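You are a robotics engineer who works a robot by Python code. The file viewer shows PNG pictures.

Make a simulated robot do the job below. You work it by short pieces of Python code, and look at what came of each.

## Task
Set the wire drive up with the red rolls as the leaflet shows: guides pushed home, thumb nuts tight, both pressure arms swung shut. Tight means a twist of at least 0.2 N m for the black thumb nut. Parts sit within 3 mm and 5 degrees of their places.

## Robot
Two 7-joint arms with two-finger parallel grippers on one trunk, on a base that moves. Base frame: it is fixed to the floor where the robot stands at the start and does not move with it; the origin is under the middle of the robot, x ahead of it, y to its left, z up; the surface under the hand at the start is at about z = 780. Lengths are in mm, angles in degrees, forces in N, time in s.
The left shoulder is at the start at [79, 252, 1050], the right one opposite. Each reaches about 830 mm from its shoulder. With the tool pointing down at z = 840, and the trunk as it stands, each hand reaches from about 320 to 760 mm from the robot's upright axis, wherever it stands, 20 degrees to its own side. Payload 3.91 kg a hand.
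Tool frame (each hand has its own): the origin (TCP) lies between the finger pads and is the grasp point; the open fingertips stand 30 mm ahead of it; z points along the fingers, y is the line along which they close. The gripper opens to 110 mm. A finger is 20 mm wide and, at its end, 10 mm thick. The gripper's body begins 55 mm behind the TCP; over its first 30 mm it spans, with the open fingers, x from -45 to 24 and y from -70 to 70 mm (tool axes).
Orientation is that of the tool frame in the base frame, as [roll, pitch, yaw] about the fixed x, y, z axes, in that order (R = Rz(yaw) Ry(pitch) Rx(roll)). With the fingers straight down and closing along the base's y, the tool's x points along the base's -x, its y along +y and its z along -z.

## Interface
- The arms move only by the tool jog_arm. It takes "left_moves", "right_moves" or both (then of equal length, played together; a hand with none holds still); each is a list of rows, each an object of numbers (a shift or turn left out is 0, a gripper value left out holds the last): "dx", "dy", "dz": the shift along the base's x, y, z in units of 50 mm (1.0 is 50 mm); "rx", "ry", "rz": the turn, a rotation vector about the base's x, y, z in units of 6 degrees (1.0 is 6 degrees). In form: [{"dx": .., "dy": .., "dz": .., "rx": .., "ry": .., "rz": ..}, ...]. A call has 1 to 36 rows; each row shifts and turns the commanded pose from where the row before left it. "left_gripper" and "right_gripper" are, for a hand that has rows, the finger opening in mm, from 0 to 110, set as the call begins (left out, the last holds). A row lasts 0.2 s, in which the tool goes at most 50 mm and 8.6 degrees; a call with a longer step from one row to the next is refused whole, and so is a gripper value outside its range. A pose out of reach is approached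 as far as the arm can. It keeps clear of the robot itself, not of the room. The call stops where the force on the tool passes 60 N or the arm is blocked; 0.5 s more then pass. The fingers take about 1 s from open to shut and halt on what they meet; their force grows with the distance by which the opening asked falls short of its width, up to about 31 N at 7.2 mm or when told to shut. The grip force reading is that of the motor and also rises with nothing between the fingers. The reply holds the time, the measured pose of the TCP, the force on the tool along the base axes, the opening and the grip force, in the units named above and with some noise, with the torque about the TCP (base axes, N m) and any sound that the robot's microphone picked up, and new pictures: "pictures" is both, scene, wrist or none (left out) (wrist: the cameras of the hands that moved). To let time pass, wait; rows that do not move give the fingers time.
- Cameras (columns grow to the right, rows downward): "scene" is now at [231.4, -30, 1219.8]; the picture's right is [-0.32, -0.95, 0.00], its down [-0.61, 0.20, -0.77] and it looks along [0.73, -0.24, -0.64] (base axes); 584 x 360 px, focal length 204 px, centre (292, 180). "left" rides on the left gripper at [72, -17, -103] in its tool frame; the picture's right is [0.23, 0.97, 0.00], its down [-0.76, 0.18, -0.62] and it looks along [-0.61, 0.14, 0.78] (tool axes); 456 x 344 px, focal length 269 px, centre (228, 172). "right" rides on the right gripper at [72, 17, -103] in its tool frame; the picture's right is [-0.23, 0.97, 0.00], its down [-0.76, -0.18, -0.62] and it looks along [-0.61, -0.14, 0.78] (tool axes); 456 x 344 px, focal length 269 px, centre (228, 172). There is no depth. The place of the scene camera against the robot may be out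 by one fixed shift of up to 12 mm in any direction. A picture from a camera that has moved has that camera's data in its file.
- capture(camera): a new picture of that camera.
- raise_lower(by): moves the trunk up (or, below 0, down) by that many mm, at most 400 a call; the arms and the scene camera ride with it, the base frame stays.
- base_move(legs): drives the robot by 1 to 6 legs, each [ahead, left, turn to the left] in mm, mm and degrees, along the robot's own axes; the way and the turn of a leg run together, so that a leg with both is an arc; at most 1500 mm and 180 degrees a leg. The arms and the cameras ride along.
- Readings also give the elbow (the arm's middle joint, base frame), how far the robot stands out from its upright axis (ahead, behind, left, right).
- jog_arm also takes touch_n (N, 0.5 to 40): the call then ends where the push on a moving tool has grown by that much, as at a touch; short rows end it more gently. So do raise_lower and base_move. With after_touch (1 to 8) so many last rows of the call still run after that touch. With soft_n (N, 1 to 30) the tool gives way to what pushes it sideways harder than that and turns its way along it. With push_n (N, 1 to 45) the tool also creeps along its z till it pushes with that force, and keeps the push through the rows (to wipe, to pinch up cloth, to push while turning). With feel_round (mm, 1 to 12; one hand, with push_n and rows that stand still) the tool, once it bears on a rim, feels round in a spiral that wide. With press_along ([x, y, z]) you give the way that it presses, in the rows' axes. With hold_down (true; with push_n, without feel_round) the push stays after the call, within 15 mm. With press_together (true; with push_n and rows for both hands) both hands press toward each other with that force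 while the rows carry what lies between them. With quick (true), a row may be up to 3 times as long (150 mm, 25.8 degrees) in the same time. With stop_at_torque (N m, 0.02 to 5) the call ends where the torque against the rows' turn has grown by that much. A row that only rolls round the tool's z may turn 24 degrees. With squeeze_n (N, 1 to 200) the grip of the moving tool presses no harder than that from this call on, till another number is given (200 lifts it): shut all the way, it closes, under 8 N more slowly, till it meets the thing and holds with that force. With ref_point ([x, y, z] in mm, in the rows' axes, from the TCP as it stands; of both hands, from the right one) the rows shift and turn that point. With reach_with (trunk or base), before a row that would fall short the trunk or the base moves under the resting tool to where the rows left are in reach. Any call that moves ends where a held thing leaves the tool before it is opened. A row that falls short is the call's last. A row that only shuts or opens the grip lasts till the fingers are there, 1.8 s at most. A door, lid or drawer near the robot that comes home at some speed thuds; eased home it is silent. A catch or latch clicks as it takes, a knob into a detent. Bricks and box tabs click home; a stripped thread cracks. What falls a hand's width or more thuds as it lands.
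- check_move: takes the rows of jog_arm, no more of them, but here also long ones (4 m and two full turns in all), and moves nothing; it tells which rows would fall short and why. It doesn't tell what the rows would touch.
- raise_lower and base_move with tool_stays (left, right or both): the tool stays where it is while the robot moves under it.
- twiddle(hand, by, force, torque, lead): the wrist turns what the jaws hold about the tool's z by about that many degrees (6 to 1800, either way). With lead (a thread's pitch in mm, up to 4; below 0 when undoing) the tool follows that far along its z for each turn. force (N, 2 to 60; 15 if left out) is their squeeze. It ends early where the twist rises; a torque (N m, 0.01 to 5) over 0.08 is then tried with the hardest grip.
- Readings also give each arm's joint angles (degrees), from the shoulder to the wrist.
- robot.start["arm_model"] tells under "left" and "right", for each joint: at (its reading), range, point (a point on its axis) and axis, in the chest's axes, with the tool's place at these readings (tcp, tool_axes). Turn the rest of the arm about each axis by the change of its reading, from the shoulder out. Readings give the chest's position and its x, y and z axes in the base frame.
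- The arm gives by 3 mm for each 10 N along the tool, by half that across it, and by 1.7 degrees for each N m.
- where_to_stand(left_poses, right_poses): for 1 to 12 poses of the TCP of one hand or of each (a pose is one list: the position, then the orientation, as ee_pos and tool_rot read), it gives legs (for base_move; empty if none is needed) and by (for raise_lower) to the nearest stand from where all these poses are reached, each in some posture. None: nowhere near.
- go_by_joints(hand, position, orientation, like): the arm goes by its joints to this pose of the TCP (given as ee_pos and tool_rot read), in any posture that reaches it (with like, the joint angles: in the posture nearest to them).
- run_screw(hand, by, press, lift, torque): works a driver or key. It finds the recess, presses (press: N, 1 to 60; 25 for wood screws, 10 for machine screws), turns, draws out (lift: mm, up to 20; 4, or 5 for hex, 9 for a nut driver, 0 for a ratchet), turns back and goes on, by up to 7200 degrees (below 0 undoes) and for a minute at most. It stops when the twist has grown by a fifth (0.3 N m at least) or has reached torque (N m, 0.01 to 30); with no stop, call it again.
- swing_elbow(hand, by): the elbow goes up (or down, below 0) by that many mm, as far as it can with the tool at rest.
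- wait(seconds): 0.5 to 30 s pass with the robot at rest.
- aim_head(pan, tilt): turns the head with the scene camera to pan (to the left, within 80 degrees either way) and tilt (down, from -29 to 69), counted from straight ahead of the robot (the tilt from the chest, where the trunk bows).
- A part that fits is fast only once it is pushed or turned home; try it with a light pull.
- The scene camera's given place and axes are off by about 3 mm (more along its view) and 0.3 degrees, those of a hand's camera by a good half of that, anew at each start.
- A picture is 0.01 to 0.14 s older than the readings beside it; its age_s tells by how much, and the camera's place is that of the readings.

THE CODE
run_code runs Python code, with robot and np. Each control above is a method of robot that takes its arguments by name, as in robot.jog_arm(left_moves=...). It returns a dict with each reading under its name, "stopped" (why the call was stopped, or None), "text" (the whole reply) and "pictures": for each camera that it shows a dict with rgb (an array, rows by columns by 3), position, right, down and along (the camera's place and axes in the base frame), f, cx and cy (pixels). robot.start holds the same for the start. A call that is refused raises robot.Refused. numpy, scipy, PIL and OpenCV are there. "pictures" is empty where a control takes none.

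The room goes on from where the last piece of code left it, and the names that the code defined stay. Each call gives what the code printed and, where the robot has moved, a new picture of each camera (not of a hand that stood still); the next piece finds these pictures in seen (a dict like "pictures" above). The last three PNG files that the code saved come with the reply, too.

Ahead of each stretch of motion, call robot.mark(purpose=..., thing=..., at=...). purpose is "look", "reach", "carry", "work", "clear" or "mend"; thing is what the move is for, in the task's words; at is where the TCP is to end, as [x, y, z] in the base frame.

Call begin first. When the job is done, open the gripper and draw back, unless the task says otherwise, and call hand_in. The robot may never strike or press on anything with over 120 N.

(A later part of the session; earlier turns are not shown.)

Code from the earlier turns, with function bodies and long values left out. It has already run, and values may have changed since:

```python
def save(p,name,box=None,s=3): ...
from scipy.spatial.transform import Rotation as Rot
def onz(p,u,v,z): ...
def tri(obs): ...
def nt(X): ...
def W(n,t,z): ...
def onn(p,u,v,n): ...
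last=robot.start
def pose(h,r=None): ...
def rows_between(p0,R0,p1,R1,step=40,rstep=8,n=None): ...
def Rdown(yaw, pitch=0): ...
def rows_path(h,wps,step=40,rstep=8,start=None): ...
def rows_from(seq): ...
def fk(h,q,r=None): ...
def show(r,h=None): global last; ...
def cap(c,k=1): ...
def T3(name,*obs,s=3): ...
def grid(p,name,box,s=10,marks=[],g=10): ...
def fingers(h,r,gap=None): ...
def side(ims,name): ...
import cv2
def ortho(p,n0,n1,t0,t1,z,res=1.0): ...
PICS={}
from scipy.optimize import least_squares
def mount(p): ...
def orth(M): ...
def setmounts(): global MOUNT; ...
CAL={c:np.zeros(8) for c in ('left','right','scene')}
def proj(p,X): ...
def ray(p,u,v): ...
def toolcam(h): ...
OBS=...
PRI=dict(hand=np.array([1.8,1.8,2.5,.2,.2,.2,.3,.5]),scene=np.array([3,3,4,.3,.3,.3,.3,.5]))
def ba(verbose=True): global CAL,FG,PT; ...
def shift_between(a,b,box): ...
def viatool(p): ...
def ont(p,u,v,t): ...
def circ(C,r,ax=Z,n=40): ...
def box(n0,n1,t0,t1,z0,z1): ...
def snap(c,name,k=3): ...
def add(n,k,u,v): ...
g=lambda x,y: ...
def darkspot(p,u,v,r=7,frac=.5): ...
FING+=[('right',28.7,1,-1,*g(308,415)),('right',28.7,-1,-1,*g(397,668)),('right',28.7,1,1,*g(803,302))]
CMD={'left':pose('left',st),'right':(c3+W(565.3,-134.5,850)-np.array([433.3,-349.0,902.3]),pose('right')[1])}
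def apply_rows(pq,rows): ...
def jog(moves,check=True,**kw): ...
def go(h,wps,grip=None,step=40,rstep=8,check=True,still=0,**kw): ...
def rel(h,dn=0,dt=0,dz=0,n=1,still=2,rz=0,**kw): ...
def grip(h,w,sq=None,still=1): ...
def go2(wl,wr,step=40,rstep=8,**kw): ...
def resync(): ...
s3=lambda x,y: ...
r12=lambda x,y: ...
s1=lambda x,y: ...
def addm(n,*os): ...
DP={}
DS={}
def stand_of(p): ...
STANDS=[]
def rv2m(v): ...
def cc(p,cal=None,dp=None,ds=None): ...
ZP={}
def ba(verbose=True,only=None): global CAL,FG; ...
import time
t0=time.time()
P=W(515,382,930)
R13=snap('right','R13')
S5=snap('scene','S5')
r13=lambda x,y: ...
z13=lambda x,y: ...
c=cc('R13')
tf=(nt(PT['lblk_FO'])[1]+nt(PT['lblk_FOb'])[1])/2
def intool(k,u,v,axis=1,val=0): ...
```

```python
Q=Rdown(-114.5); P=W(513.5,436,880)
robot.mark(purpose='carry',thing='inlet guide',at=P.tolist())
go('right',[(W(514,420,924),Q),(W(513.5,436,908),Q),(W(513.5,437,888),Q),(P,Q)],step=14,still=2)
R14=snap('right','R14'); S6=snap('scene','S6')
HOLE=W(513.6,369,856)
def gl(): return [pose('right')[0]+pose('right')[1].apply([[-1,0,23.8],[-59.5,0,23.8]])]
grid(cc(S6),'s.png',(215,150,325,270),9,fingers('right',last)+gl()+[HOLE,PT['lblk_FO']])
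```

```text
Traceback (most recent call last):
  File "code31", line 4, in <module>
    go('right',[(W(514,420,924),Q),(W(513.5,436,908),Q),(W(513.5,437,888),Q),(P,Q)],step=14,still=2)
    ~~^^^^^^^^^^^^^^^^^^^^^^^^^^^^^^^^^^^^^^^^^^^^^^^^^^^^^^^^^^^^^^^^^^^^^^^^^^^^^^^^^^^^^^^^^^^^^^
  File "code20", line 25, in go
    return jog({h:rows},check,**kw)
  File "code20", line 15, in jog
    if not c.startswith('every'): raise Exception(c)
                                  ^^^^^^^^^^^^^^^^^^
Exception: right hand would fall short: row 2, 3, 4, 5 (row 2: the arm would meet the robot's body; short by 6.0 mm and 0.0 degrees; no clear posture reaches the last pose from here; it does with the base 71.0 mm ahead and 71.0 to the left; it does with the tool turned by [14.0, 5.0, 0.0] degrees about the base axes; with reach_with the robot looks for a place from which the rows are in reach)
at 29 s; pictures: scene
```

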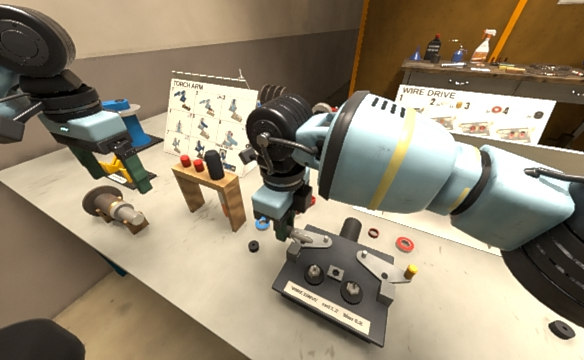

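```python
def drive(dn,dt,turn=0,**kw):
    hd=last['robot x, y, heading'][2]; d=Rot.from_euler('z',-(hd+turn/2),degrees=True).apply(W(dn,dt,0))/np.sinc(turn/360)
    r=show(robot.base_move(legs=[[float(d[0]),float(d[1]),float(turn)]],**kw)); resync()
    b=r['robot x, y, heading']; print('base',b,nt(np.array([b[0],b[1],0]))); return r
robot.mark(purpose='carry',thing='inlet guide',at=W(514,436,930).tolist())
drive(-4,55)
robot.mark(purpose='carry',thing='inlet guide',at=P.tolist())
go('right',[(P,Q)],step=13,still=2)
R14=snap('right','R14'); S6=snap('scene','S6')
HOLE=W(513.6,369,856)
def gl(): return [pose('right')[0]+pose('right')[1].apply([[-1,0,23.8],[-59.5,0,23.8]])]
grid(cc(S6),'s.png',(235,160,385,310),8,fingers('right',last)+gl()+[HOLE]+[PT[k] for k in('lblk_FO','lblk_FI','plFL','lstud','nutL')])
grid(cc(R14),'r.png',(0,0,456,240),4,[PT[k] for k in('lblk_FO','lknob','plFL','lstud','nutL','blue1')])
```

```text
t 30.7 stopped: None
left [680.7, 486.8, 1019.3] nt [ 417.5  725.3 1019.3] [179.9, 0.0, 162.1] F [0.2, 0.4, -0.4] M [-0.04, -0.02, -0.02] gap 109.8 0.0 q [131.2, 79.7, -70.2, 114.1, 103.7, -114.6, 37.8]
right [647.8, 182.1, 931.6] nt [514.  434.3 931.6] [179.9, 0.0, 65.4] F [-0.5, 1.3, 0.4] M [-0.01, 0.02, -0.05] gap 20.7 31.1 q [129.0, -8.8, -85.2, 74.4, -85.2, 95.4, 0.4]
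base [167.0, 200.4, -18.0] [ 68.9 251.6   0. ]
t 31.9 stopped: None
right [649.3, 183.8, 878.4] nt [514.6 436.5 878.4] [179.9, 0.0, 65.4] F [0.1, 0.0, -0.5] M [0.0, 0.02, 0.0] gap 20.7 31.1 q [124.5, -8.9, -88.9, 75.2, -88.7, 91.2, 0.8]
   left_mean force : [0.42, 0.19, -0.12]
   right_mean force : [0.25, -0.04, -0.36]
   right joints allow a turn about the tool's z of : [170.0, -170.0]
  err nt [ 1.1  0.5 -1.6]
at 32 s; pictures: scene, right, left, s.png, r.png
```

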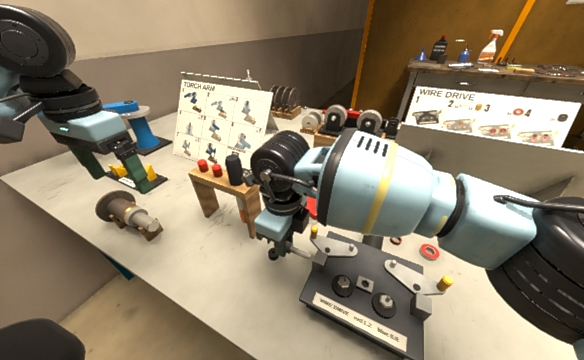

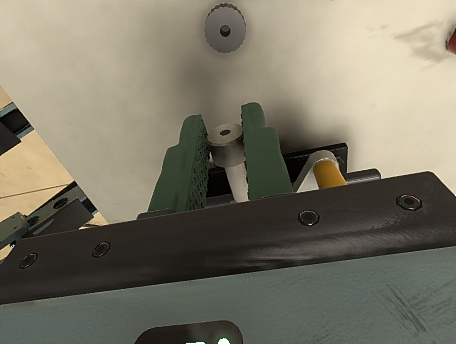

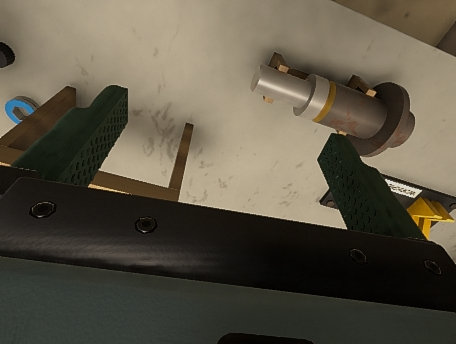

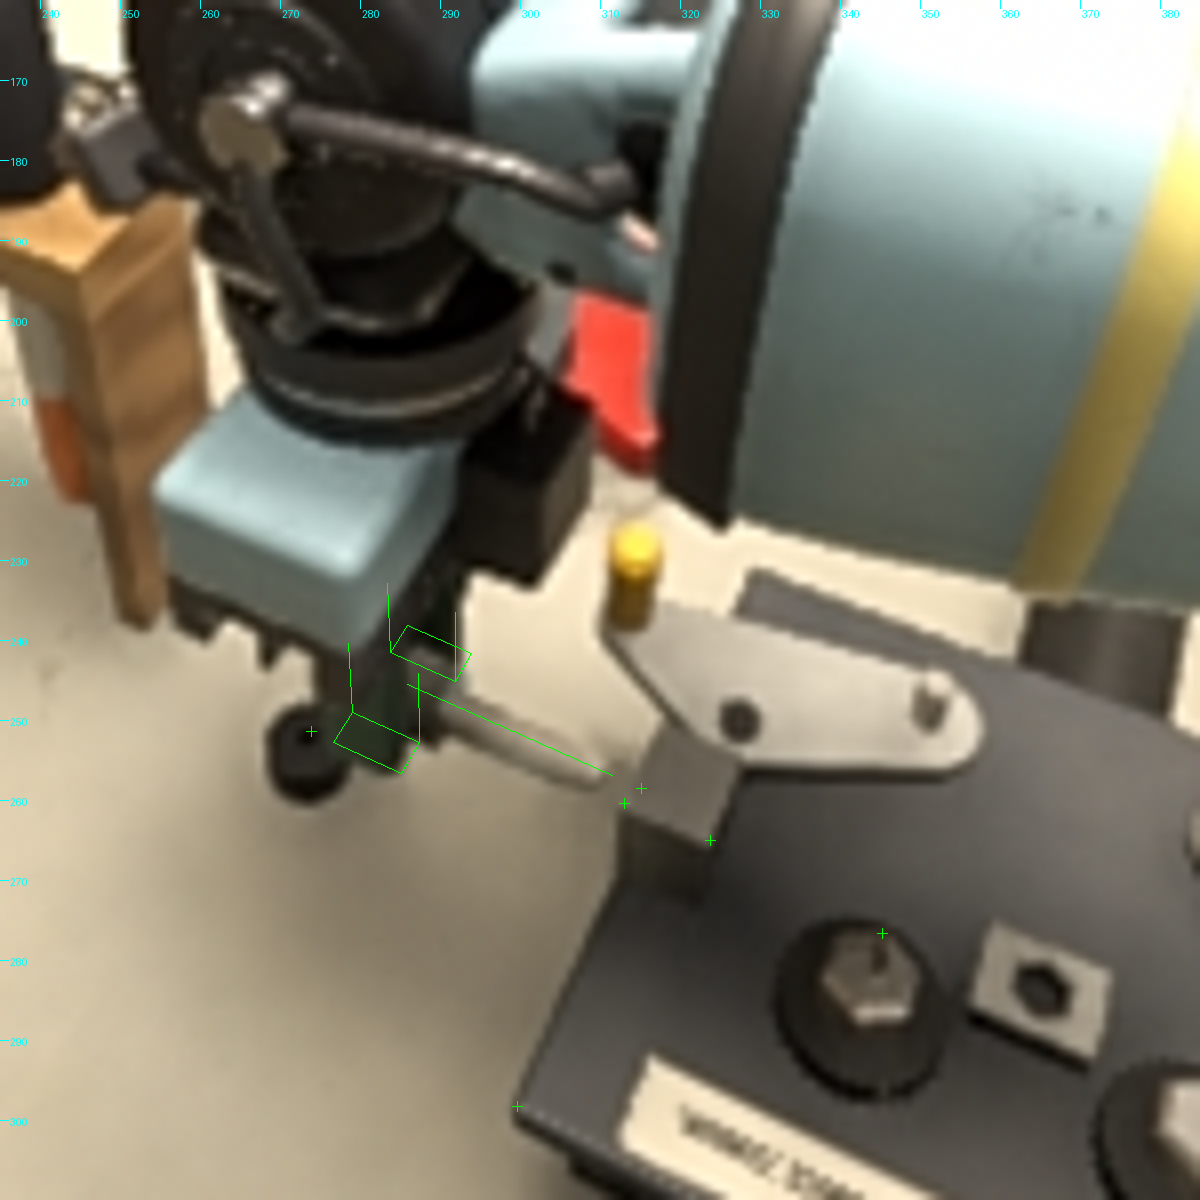

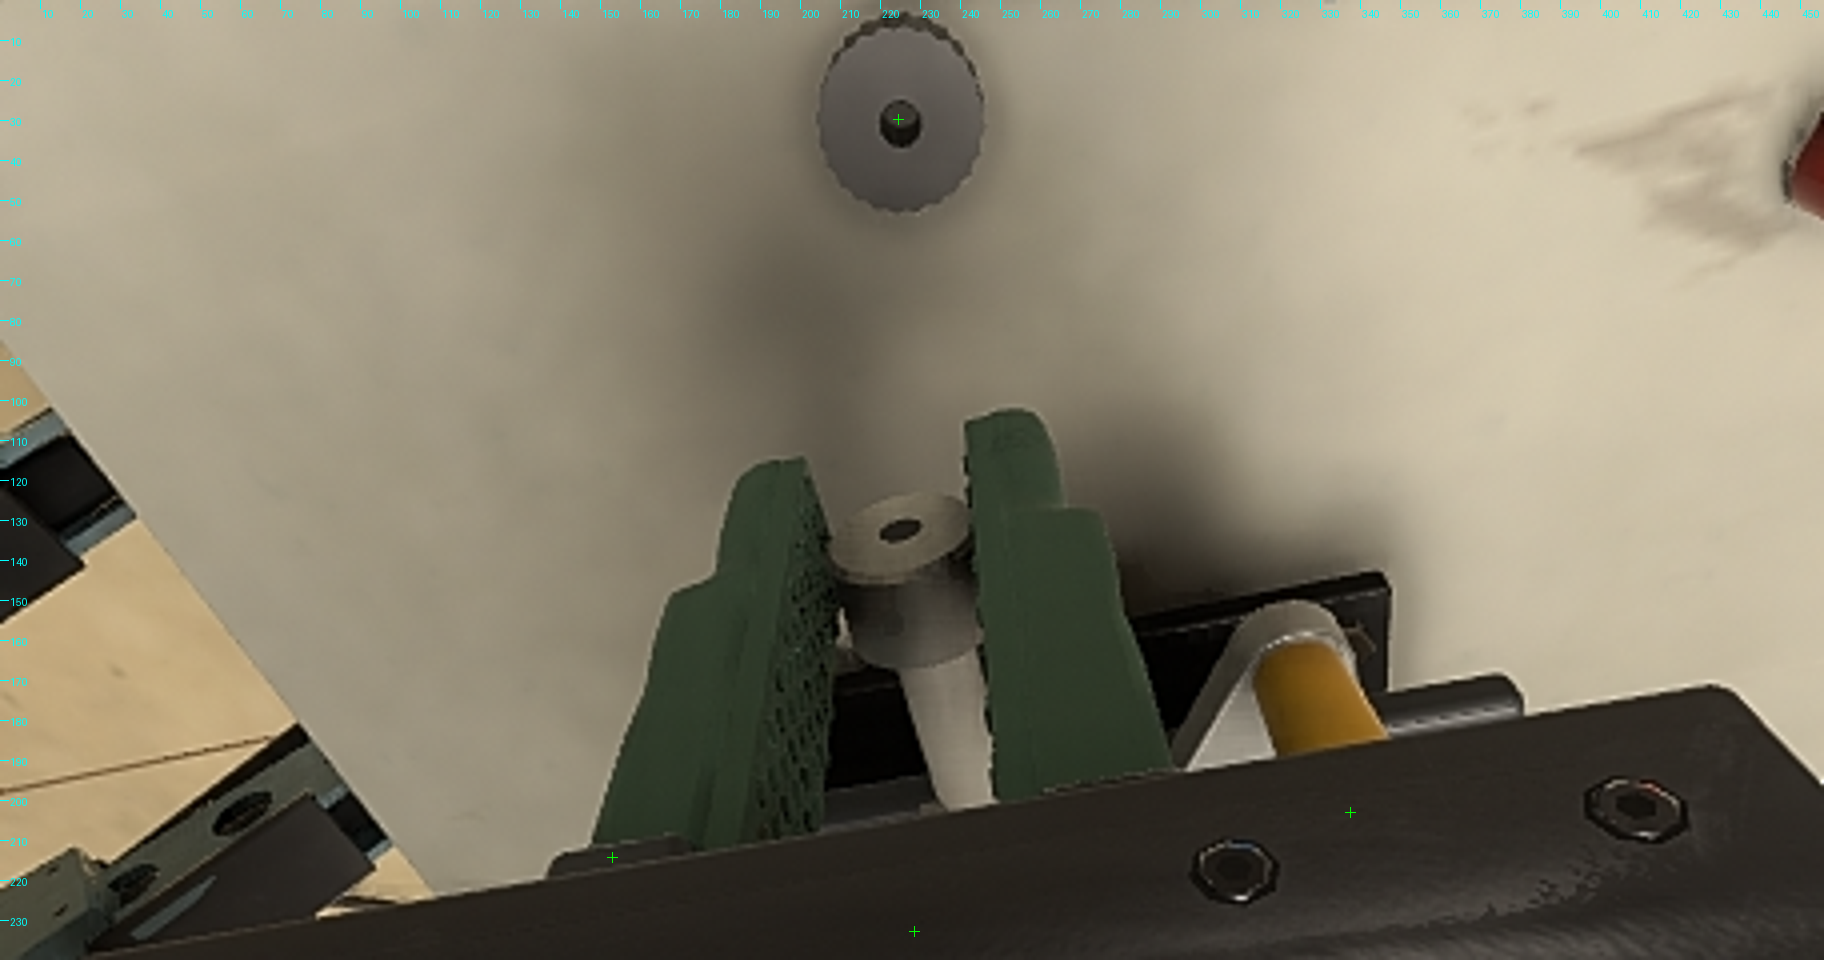

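```python
def Fm(h='right'):
    k=[k for k in last if k.startswith(h+'_mean')]
    f=np.array(last[k[0]] if k else last[h+'_contact_force']); print('F nt',nt(f),'M nt',np.round(nt(np.array(last[h+'_ft_torque'])),2).tolist()); return nt(f)
robot.mark(purpose='work',thing='inlet guide',at=W(514,386,880).tolist())
rel('right',-0.5,-5,1.2,1,0)
rel('right',0,-21,0,7,2,touch_n=6); Fm()
```

```text
t 32.4 stopped: None
right [646.5, 179.5, 879.6] nt [513.9 431.4 879.6] [179.8, -0.1, 65.4] F [0.6, 0.5, -0.5] M [0.04, 0.0, 0.01] gap 20.7 30.8 q [124.5, -8.0, -88.8, 76.4, -88.7, 91.3, 1.1]
   right joints allow a turn about the tool's z of : [170.0, -170.0]
  err nt [ 0.9  0.4 -1.6]
t 34.4 stopped: None
right [637.1, 160.7, 878.3] nt [513.1 410.4 878.3] [179.9, 0.0, 65.4] F [0.6, -0.1, -0.1] M [0.01, -0.05, 0.09] gap 20.7 31.5 q [124.5, -4.1, -88.8, 81.6, -88.7, 91.3, 2.4]
   left_mean force : [0.2, 0.31, -0.1]
   right_mean force : [1.03, -0.18, -0.25]
   right joints allow a turn about the tool's z of : [170.0, -170.0]
  err nt [ 0.1  0.4 -2.9]
F nt [ 1.   0.3 -0.2] M nt [0.03, -0.04, 0.09]
at 34 s; pictures: scene, right
```

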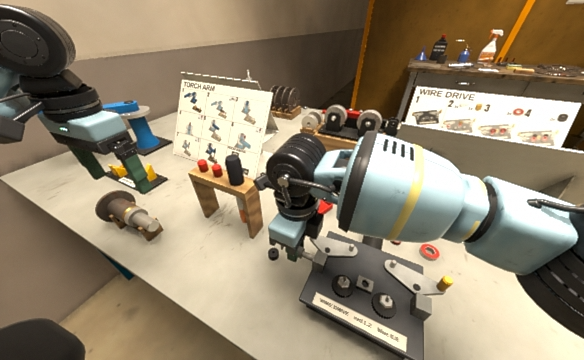

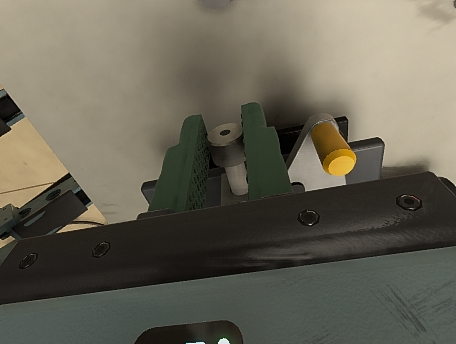

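```python
rel('right',0.5,-27,0,9,2,touch_n=12); Fm()
R15=snap('right','R15'); grid(cc(R15),'r.png',(160,80,300,215),9,[PT[k] for k in('lblk_FO','lblk_FOb')])
```

```text
t 36.8 stopped: None
right [625.5, 137.9, 878.2] nt [512.  384.9 878.2] [179.8, -0.4, 65.5] F [7.3, 5.4, -3.7] M [0.09, -0.14, 0.05] gap 20.7 31.1 q [124.3, 0.8, -88.6, 88.0, -88.8, 91.1, 3.7]
   left_mean force : [0.32, 0.0, -0.41]
   right_mean force : [6.57, 4.51, -2.67]
   right joints allow a turn about the tool's z of : [170.0, -170.0]
  err nt [-1.5  1.9 -3. ]
F nt [ 4.1  6.8 -2.7] M nt [0.14, -0.09, 0.05]
at 37 s; pictures: scene, right, r.png
```

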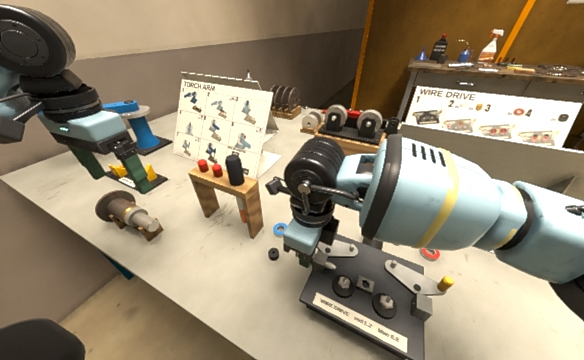

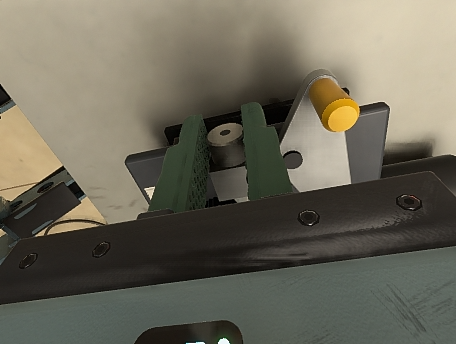

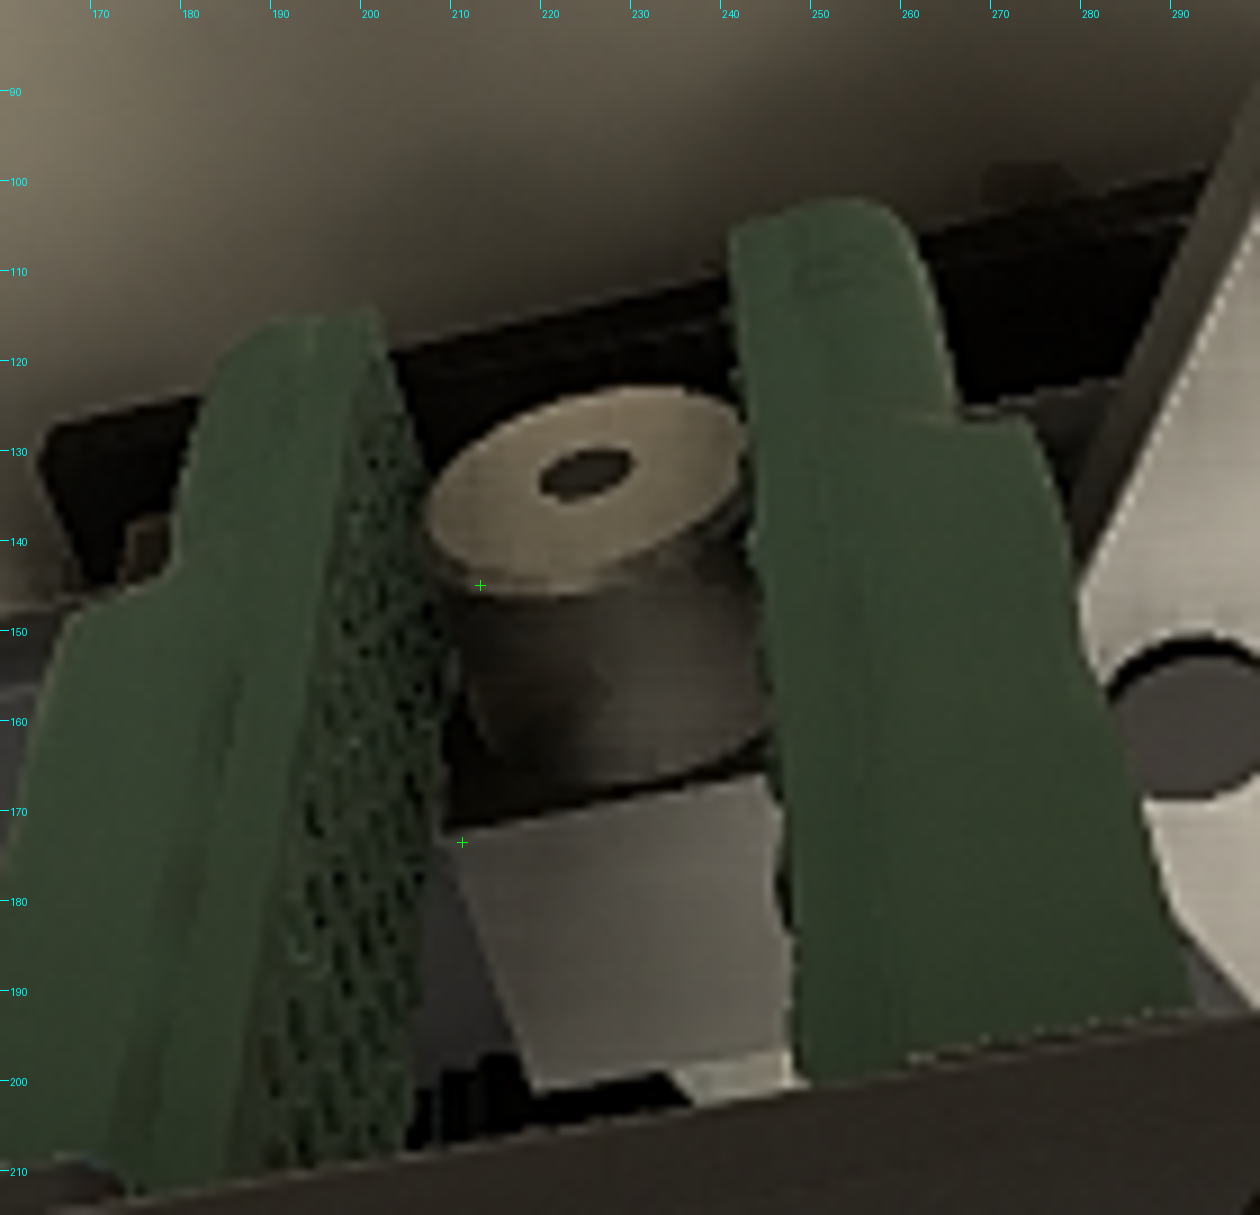

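```python
rel('right',0.5,-3.5,-0.7,2,3); Fm()
R16=snap('right','R16'); grid(cc(R16),'r.png',(160,80,300,215),9,[PT[k] for k in('lblk_FO','lblk_FOb')])
```

```text
t 37.9 stopped: None
right [625.5, 137.7, 878.3] nt [512.1 384.7 878.3] [179.8, -0.7, 65.4] F [10.3, 13.0, -2.5] M [0.16, -0.18, 0.04] gap 20.7 30.8 q [124.3, 1.2, -88.5, 88.4, -88.9, 90.8, 3.8]
   left_mean force : [-0.36, 0.06, 0.02]
   right_mean force : [10.22, 12.83, -2.02]
   right joints allow a turn about the tool's z of : [170.0, -170.0]
  err nt [-1.9  5.2 -2.2]
F nt [ 4.  15.9 -2. ] M nt [0.22, -0.1, 0.04]
at 38 s; pictures: scene, r.png
```

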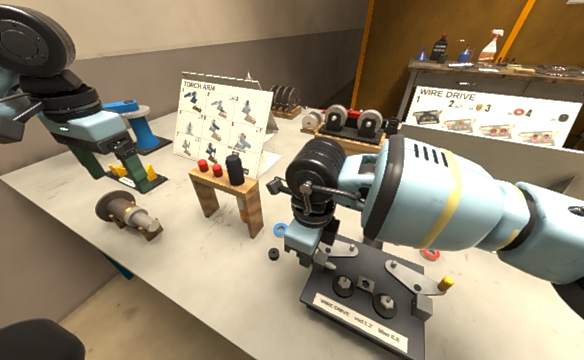

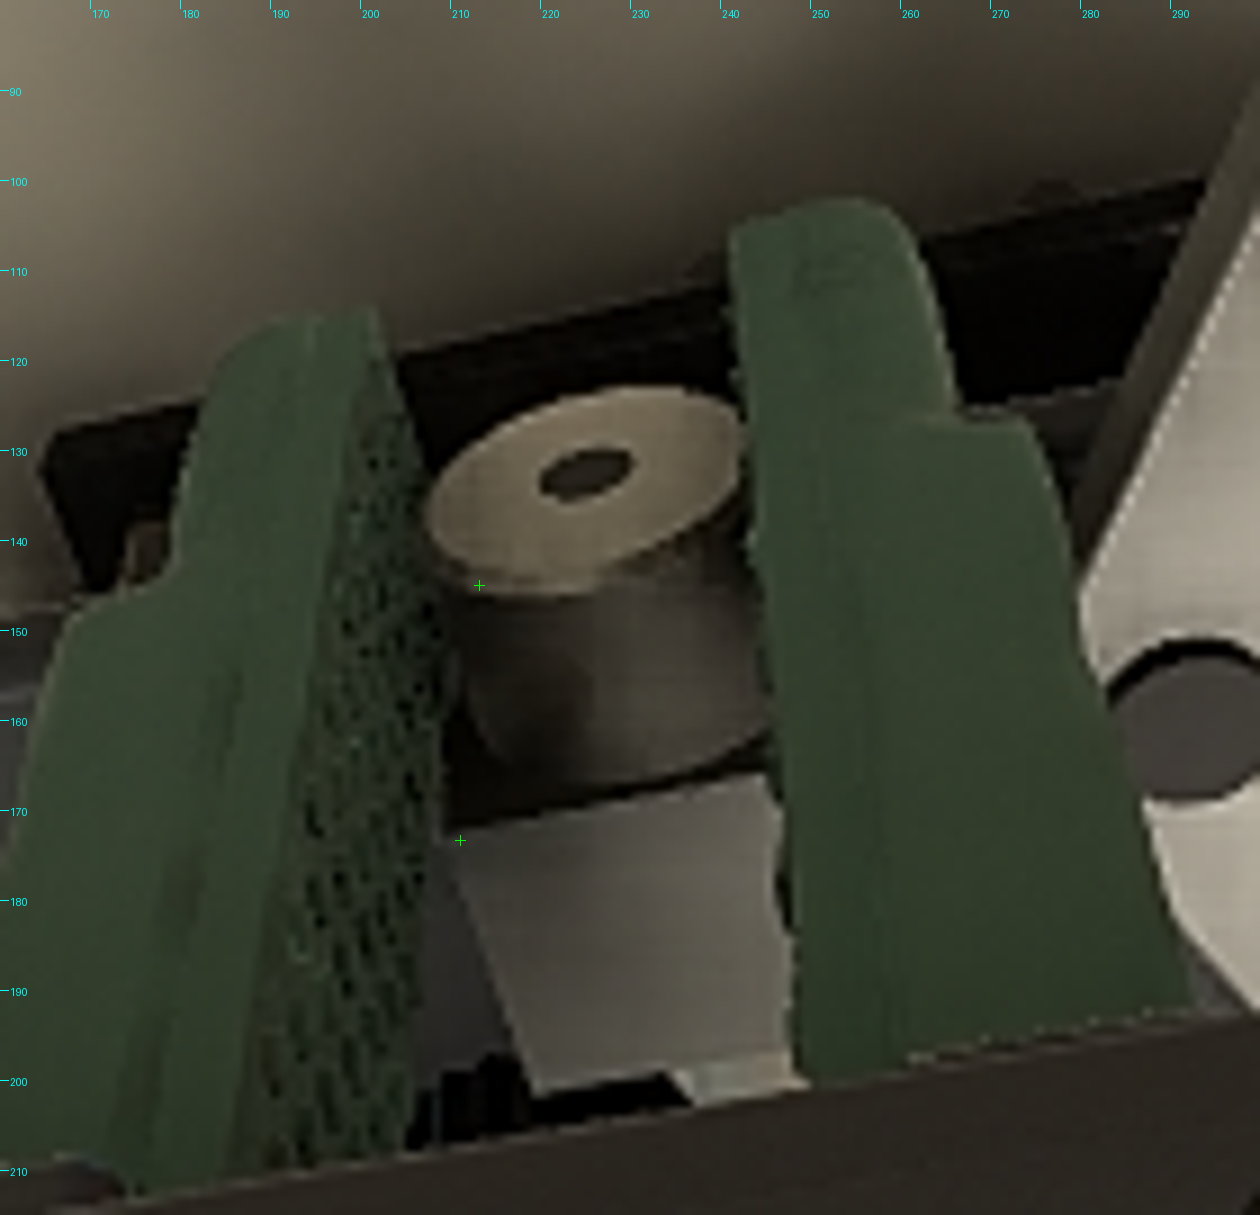

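```python
rel('right',0.5,6.8,-0.5,3,3); Fm()
R17=snap('right','R17'); grid(cc(R17),'r.png',(160,80,300,215),9,[PT[k] for k in('lblk_FO','lblk_FOb')])
```

```text
t 39.2 stopped: None
right [627.0, 136.9, 878.7] nt [513.8 384.6 878.7] [179.8, 0.1, 65.4] F [-0.2, -0.9, 0.7] M [-0.05, -0.01, 0.03] gap 20.7 30.8 q [124.3, 0.4, -88.7, 87.2, -88.7, 91.5, 3.5]
   left_mean force : [0.04, 0.02, 0.28]
   right_mean force : [1.01, -0.14, 0.86]
   right joints allow a turn about the tool's z of : [170.0, -170.0]
  err nt [-0.7 -1.7 -1.3]
F nt [1.  0.3 0.9] M nt [-0.04, -0.03, 0.03]
at 39 s; pictures: scene, r.png
```

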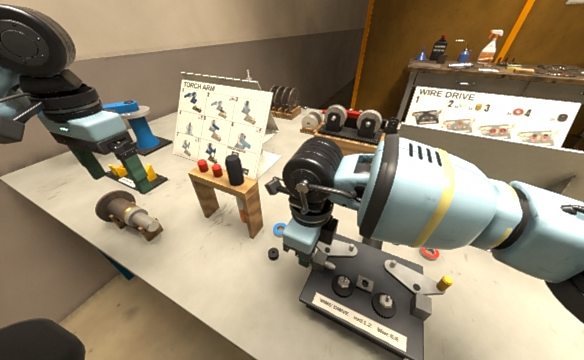

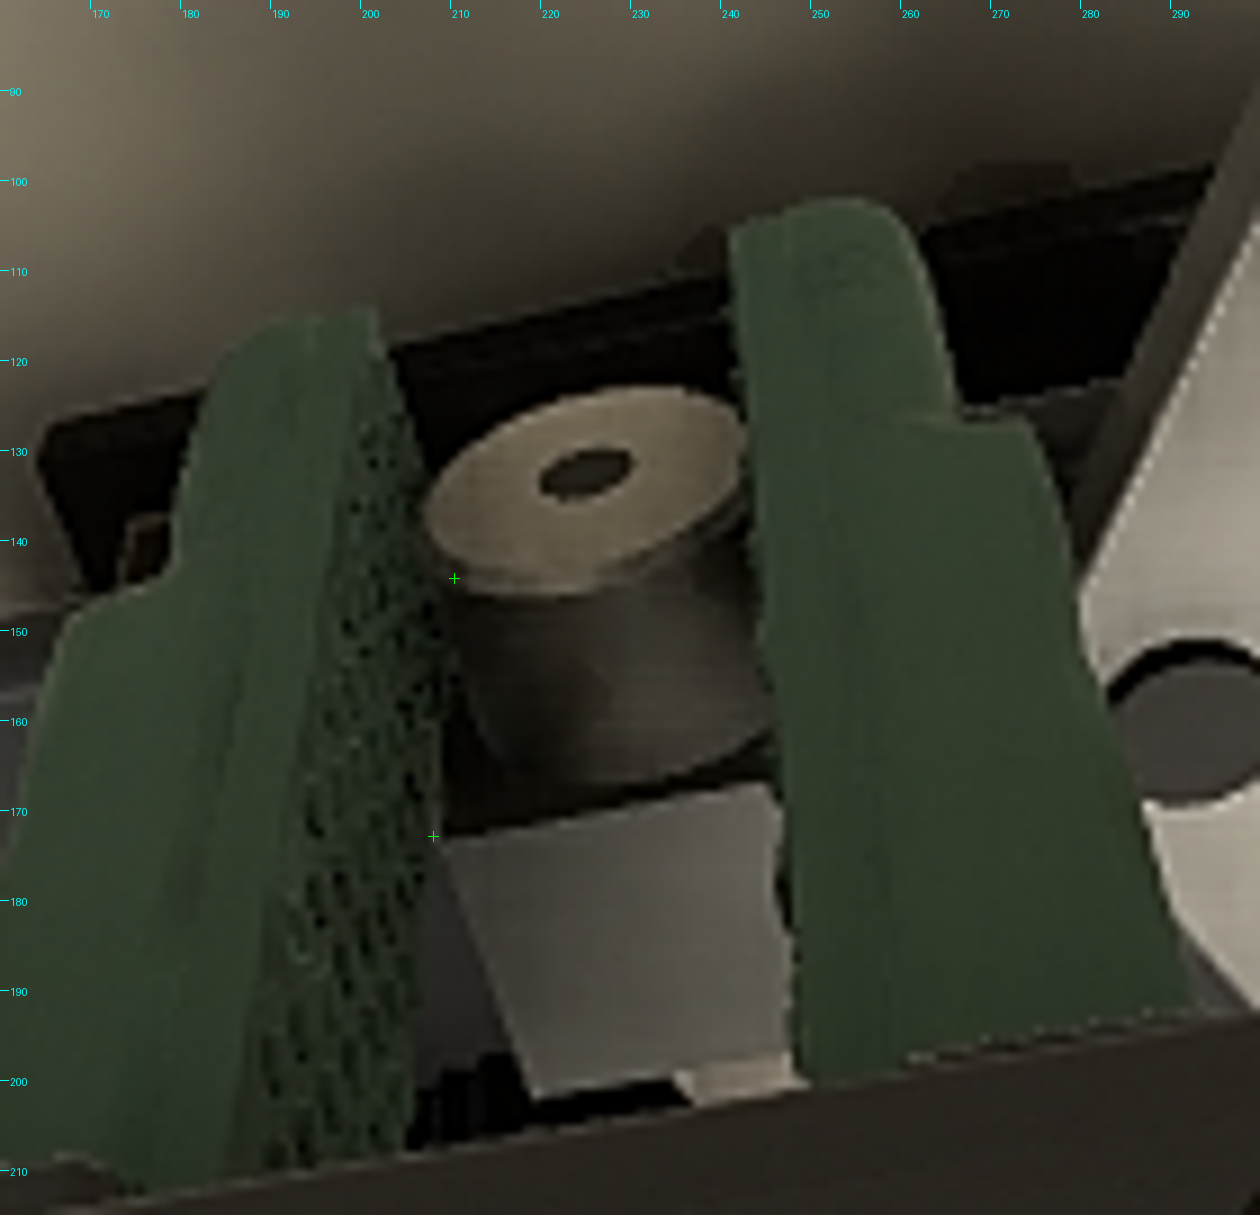

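```python
rel('right',0,1.6,0,2,3); Fm()
R18=snap('right','R18'); grid(cc(R18),'r.png',(160,80,300,215),9,[PT[k] for k in('lblk_FO','lblk_FOb')])
for k in ('R15','R16','R17','R18'): print(k,nt(PICS[k]['given']),nt(PICS[k]['position']))
```

```text
t 40.3 stopped: None
right [628.8, 139.9, 879.8] nt [514.2 388.1 879.8] [179.9, 0.0, 65.4] F [-1.9, 0.6, -0.1] M [-0.03, 0.04, -0.07] gap 20.7 31.0 q [124.3, 0.1, -88.7, 86.7, -88.6, 91.4, 3.3]
   left_mean force : [0.2, -0.21, -0.01]
   right_mean force : [-1.57, -0.12, 0.89]
   right joints allow a turn about the tool's z of : [170.0, -170.0]
  err nt [-0.3  0.2 -0.2]
F nt [-1.4 -0.8  0.9] M nt [-0.04, 0.02, -0.07]
R15 [529.9 456.3 983.3] [528.6 456.2 981.8]
R16 [531.  457.2 985.2] [528.8 455.4 982.2]
R17 [532.3 458.5 982.8] [530.5 456.7 981.6]
R18 [531.9 459.  983.4] [531.1 460.  982.8]
at 40 s; pictures: scene, r.png
```

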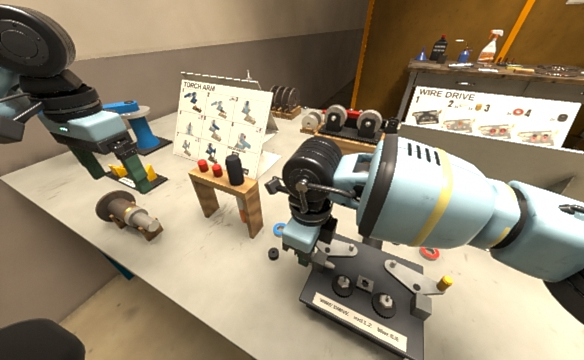

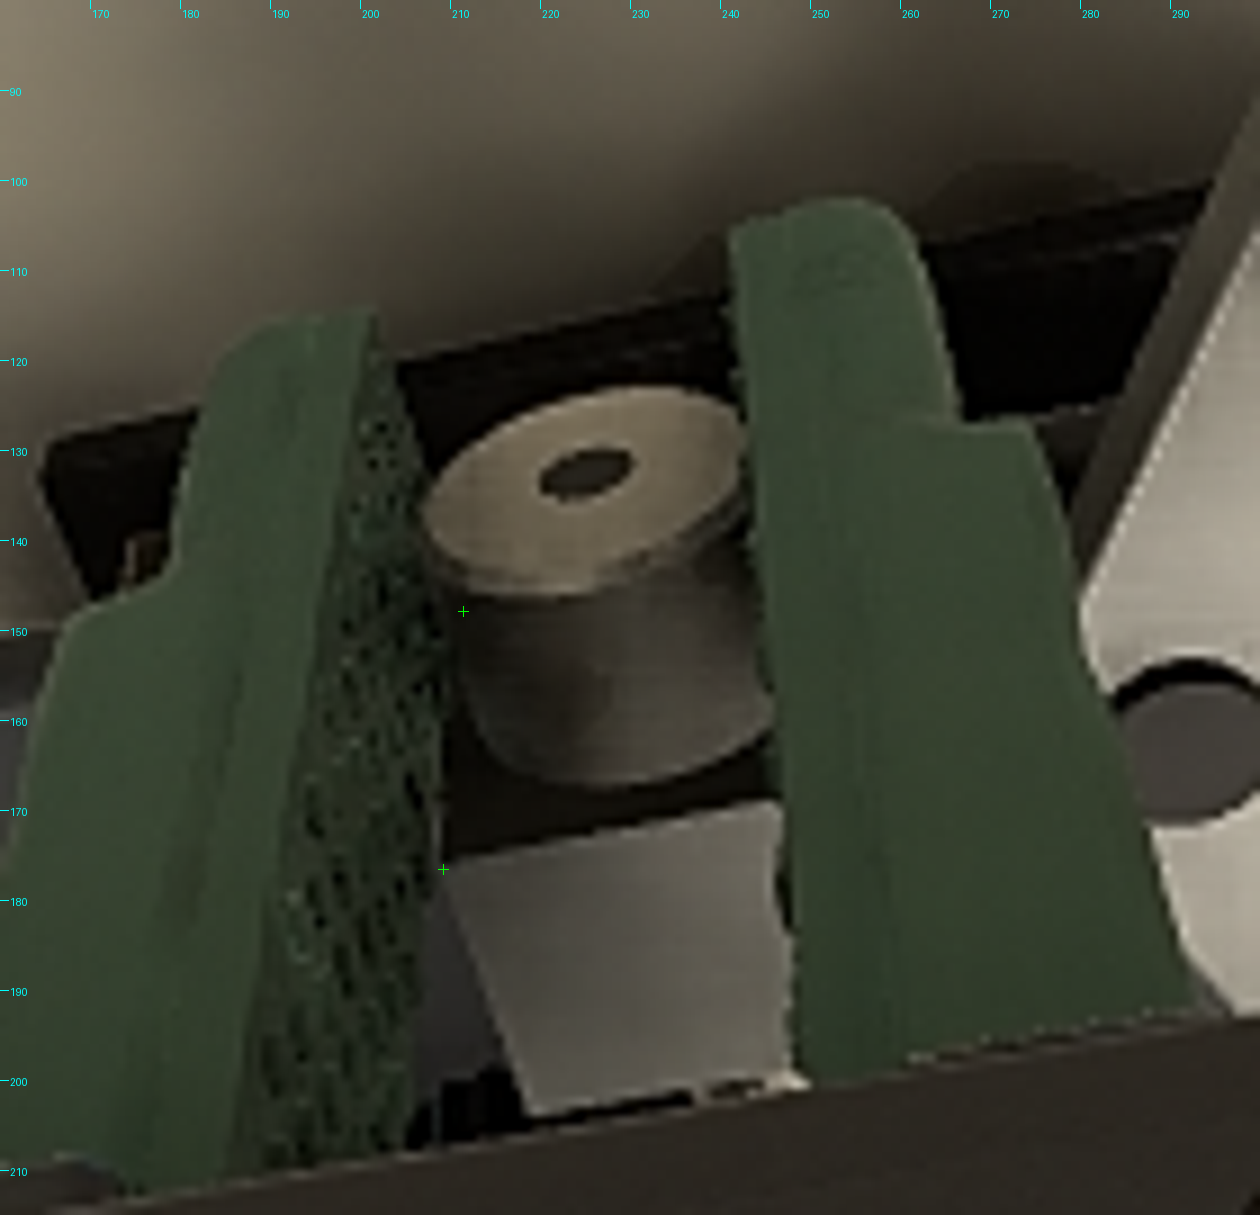

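```python
def blockedge(p):
    a=np.asarray(p['rgb'],float).mean(2)[160:200,226:231].mean(1); d=np.diff(a); i=np.argmax(d); w=d[i-1:i+2].clip(0); return 160+i+1+(w[2]-w[0])/w.sum()
print([round(blockedge(PICS[k]),2) for k in('R15','R16','R17','R18')])
robot.mark(purpose='work',thing='inlet guide',at=W(514,385,879).tolist())
rel('right',-0.2,-13,0.2,7,3,touch_n=34); Fm()
print(blockedge(cap('right',2)))
R19=snap('right','R19'); grid(cc(R19),'r.png',(160,80,300,215),6)
```

```text
[np.float64(169.07), np.float64(168.98), np.float64(169.81), np.float64(172.11)]
t 42.5 stopped: None
right [626.7, 136.4, 879.9] nt [513.7 384.  879.9] [179.9, -1.5, 65.5] F [12.6, 22.6, -2.4] M [0.41, -0.28, 0.07] gap 20.7 31.1 q [124.0, 1.9, -88.3, 89.0, -89.2, 90.2, 3.6]
   left_mean force : [0.06, 0.3, 0.2]
   right_mean force : [12.09, 22.0, -2.34]
   right joints allow a turn about the tool's z of : [170.0, -170.0]
F nt [ 1.9 25.  -2.3] M nt [0.49, -0.08, 0.07]
169.08519637462237
at 43 s; pictures: scene, r.png
```

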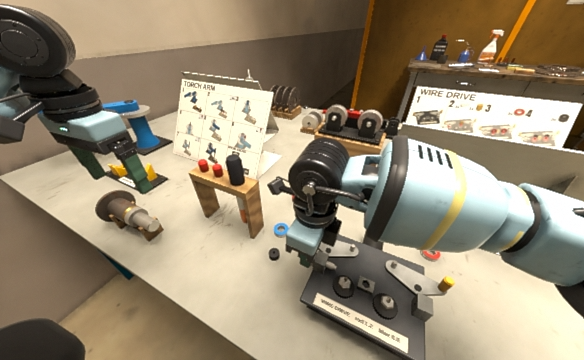

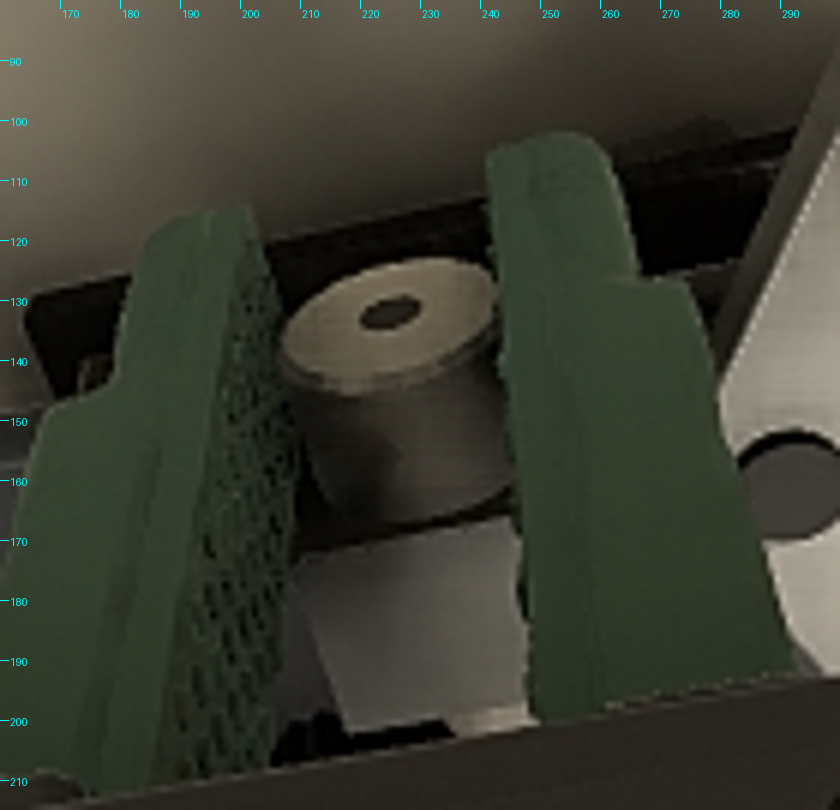

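```python
def jog(moves,check=True,**kw):
    a={h+'_moves':r for h,r in moves.items()}
    if check:
        c=robot.check_move(**a)['text']
        if not c.startswith('every'): raise Exception(c)
    r=show(robot.jog_arm(**a,**kw),list(moves)[0] if len(moves)==1 else None)
    for h,rows in moves.items():
        old=CMD[h]; CMD[h]=apply_rows(CMD[h],rows); e=pose(h)[0]-CMD[h][0]
        if any(k in kw for k in('push_n','soft_n')) or np.linalg.norm(e)>25 and not r['stopped']: CMD[h]=pose(h)
        elif r['stopped']:
            best=None; pq=old
            for w in rows:
                for _ in range(20):
                    pq=apply_rows(pq,[{k:v/20 for k,v in w.items()}]); d=np.linalg.norm(pq[0]-pose(h)[0])+np.degrees((pq[1]*pose(h)[1].inv()).magnitude())
                    if best is None or d<best[0]: best=(d,pq)
            CMD[h]=best[1]
        print('  cmd nt',nt(CMD[h][0]))
    return r
CMD['right']=(W(514.3,374.9,880.2),Rdown(-114.5))
rel('right',0,12.8,0,5,3); Fm()
print(blockedge(cap('right',2)))
```

```text
t 44.2 stopped: None
right [628.1, 137.3, 878.6] nt [514.6 385.4 878.6] [-179.9, 0.2, 65.1] F [-3.2, 0.3, 2.6] M [-0.06, 0.1, -0.04] gap 20.7 30.9 q [124.2, 0.2, -88.7, 86.8, -88.7, 91.6, 3.3]
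   left_mean force : [0.19, 0.03, 0.22]
   right_mean force : [-3.03, 0.3, 2.47]
   right joints allow a turn about the tool's z of : [170.0, -170.0]
  cmd nt [514.3 387.7 880.2]
F nt [-2.9 -1.   2.5] M nt [-0.1, 0.07, -0.04]
170.55841226883174
at 44 s; pictures: scene
```

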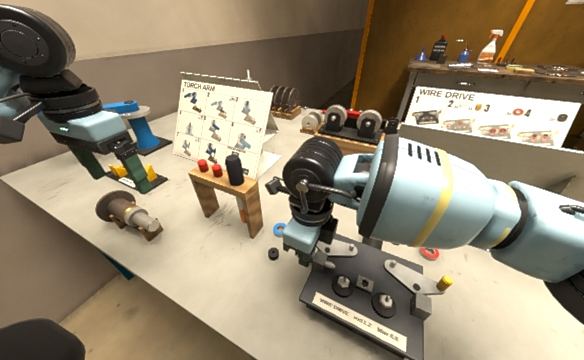

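```python
rel('right',-0.4,1.6,0.4,2,3); Fm()
R20=snap('right','R20'); print(blockedge(R20)); grid(cc(R20),'r.png',(160,80,300,215),6)
```

```text
t 45.3 stopped: None
right [628.7, 138.5, 879.2] nt [514.7 386.7 879.2] [-179.9, 0.1, 65.1] F [-2.8, 0.5, 0.0] M [-0.04, 0.06, -0.08] gap 20.7 31.3 q [124.2, -0.1, -88.6, 86.3, -88.7, 91.5, 3.3]
   left_mean force : [-0.09, -0.04, 0.17]
   right_mean force : [-3.3, -0.09, 0.44]
   right joints allow a turn about the tool's z of : [170.0, -170.0]
  cmd nt [513.9 389.3 880.6]
F nt [-3.  -1.5  0.4] M nt [-0.06, 0.04, -0.08]
173.9648780487805
at 45 s; pictures: scene, r.png
```

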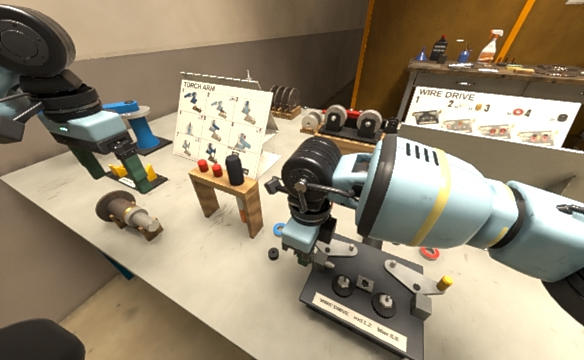

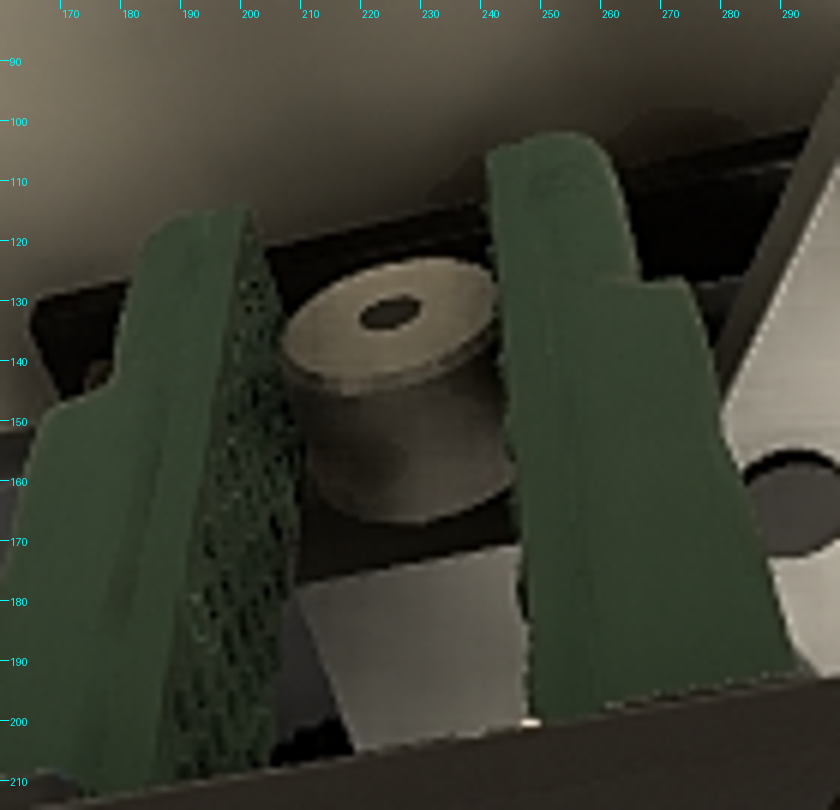

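```python
robot.mark(purpose='mend',thing='inlet guide',at=W(513.7,432,880.5).tolist())
rel('right',-0.2,43,0,8,0)
robot.mark(purpose='work',thing='inlet guide',at=W(513.7,385,880.5).tolist())
rel('right',0.2,-32,0,8,3,touch_n=4); Fm(); print(blockedge(cap('right',2)))
```

```text
t 47.4 stopped: None
right [646.0, 178.5, 879.5] nt [513.8 430.3 879.5] [179.9, 0.0, 65.3] F [0.7, 1.0, 0.0] M [0.01, 0.02, -0.03] gap 20.7 31.3 q [124.3, -7.8, -88.6, 76.6, -88.9, 91.5, 1.1]
   right joints allow a turn about the tool's z of : [170.0, -170.0]
  cmd nt [513.7 432.3 880.6]
t 49.8 stopped: None
right [633.5, 150.9, 878.4] nt [513.9 400.  878.4] [180.0, 0.0, 65.3] F [0.3, -0.1, -0.1] M [0.01, 0.01, -0.02] gap 20.7 30.5 q [124.2, -2.2, -88.5, 84.0, -88.9, 91.5, 2.9]
   left_mean force : [-0.15, 0.21, -0.45]
   right_mean force : [0.61, -0.04, -0.33]
   right joints allow a turn about the tool's z of : [170.0, -170.0]
  cmd nt [513.9 400.3 880.6]
F nt [ 0.6  0.2 -0.3] M nt [0.0, 0.01, -0.02]
167.0
at 50 s; pictures: scene, right
```

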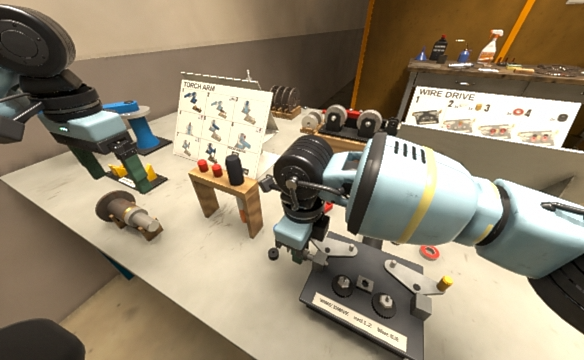

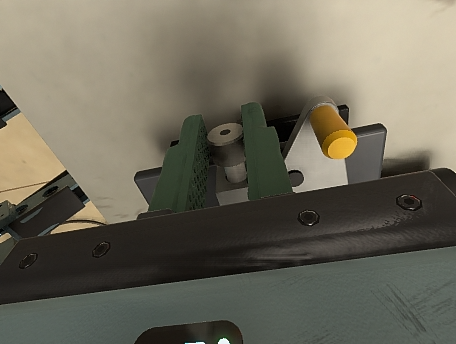

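```python
r=rel('right',0,-18,0,12,2,touch_n=2.5); Fm(); 
R21=snap('right','R21'); print(blockedge(R21)); grid(cc(R21),'r.png',(160,80,300,215),6)
```

```text
t 51.2 stopped: stopped in row 4 (right hand): the force on the tool changed by as much as was asked; the commanded pose now lies on the row's line, as far along as the tool got
right [632.8, 146.5, 878.2] nt [515.1 395.7 878.2] [180.0, 0.0, 65.3] F [-0.3, -0.5, -0.4] M [-0.01, -0.03, 0.0] gap 20.7 31.3 q [124.1, -1.4, -88.5, 84.9, -88.9, 91.6, 3.0]
   right joints allow a turn about the tool's z of : [170.0, -170.0]
   stopped in row 4 (right hand) : the force on the tool changed by as much as was asked; the commanded pose now lies on the row's line, as far along as the tool got
  cmd nt [513.9 395.7 880.6]
F nt [-0.1 -0.6 -0.4] M nt [0.0, -0.03, 0.0]
185.1251415628539
at 51 s; pictures: scene, right, r.png
```

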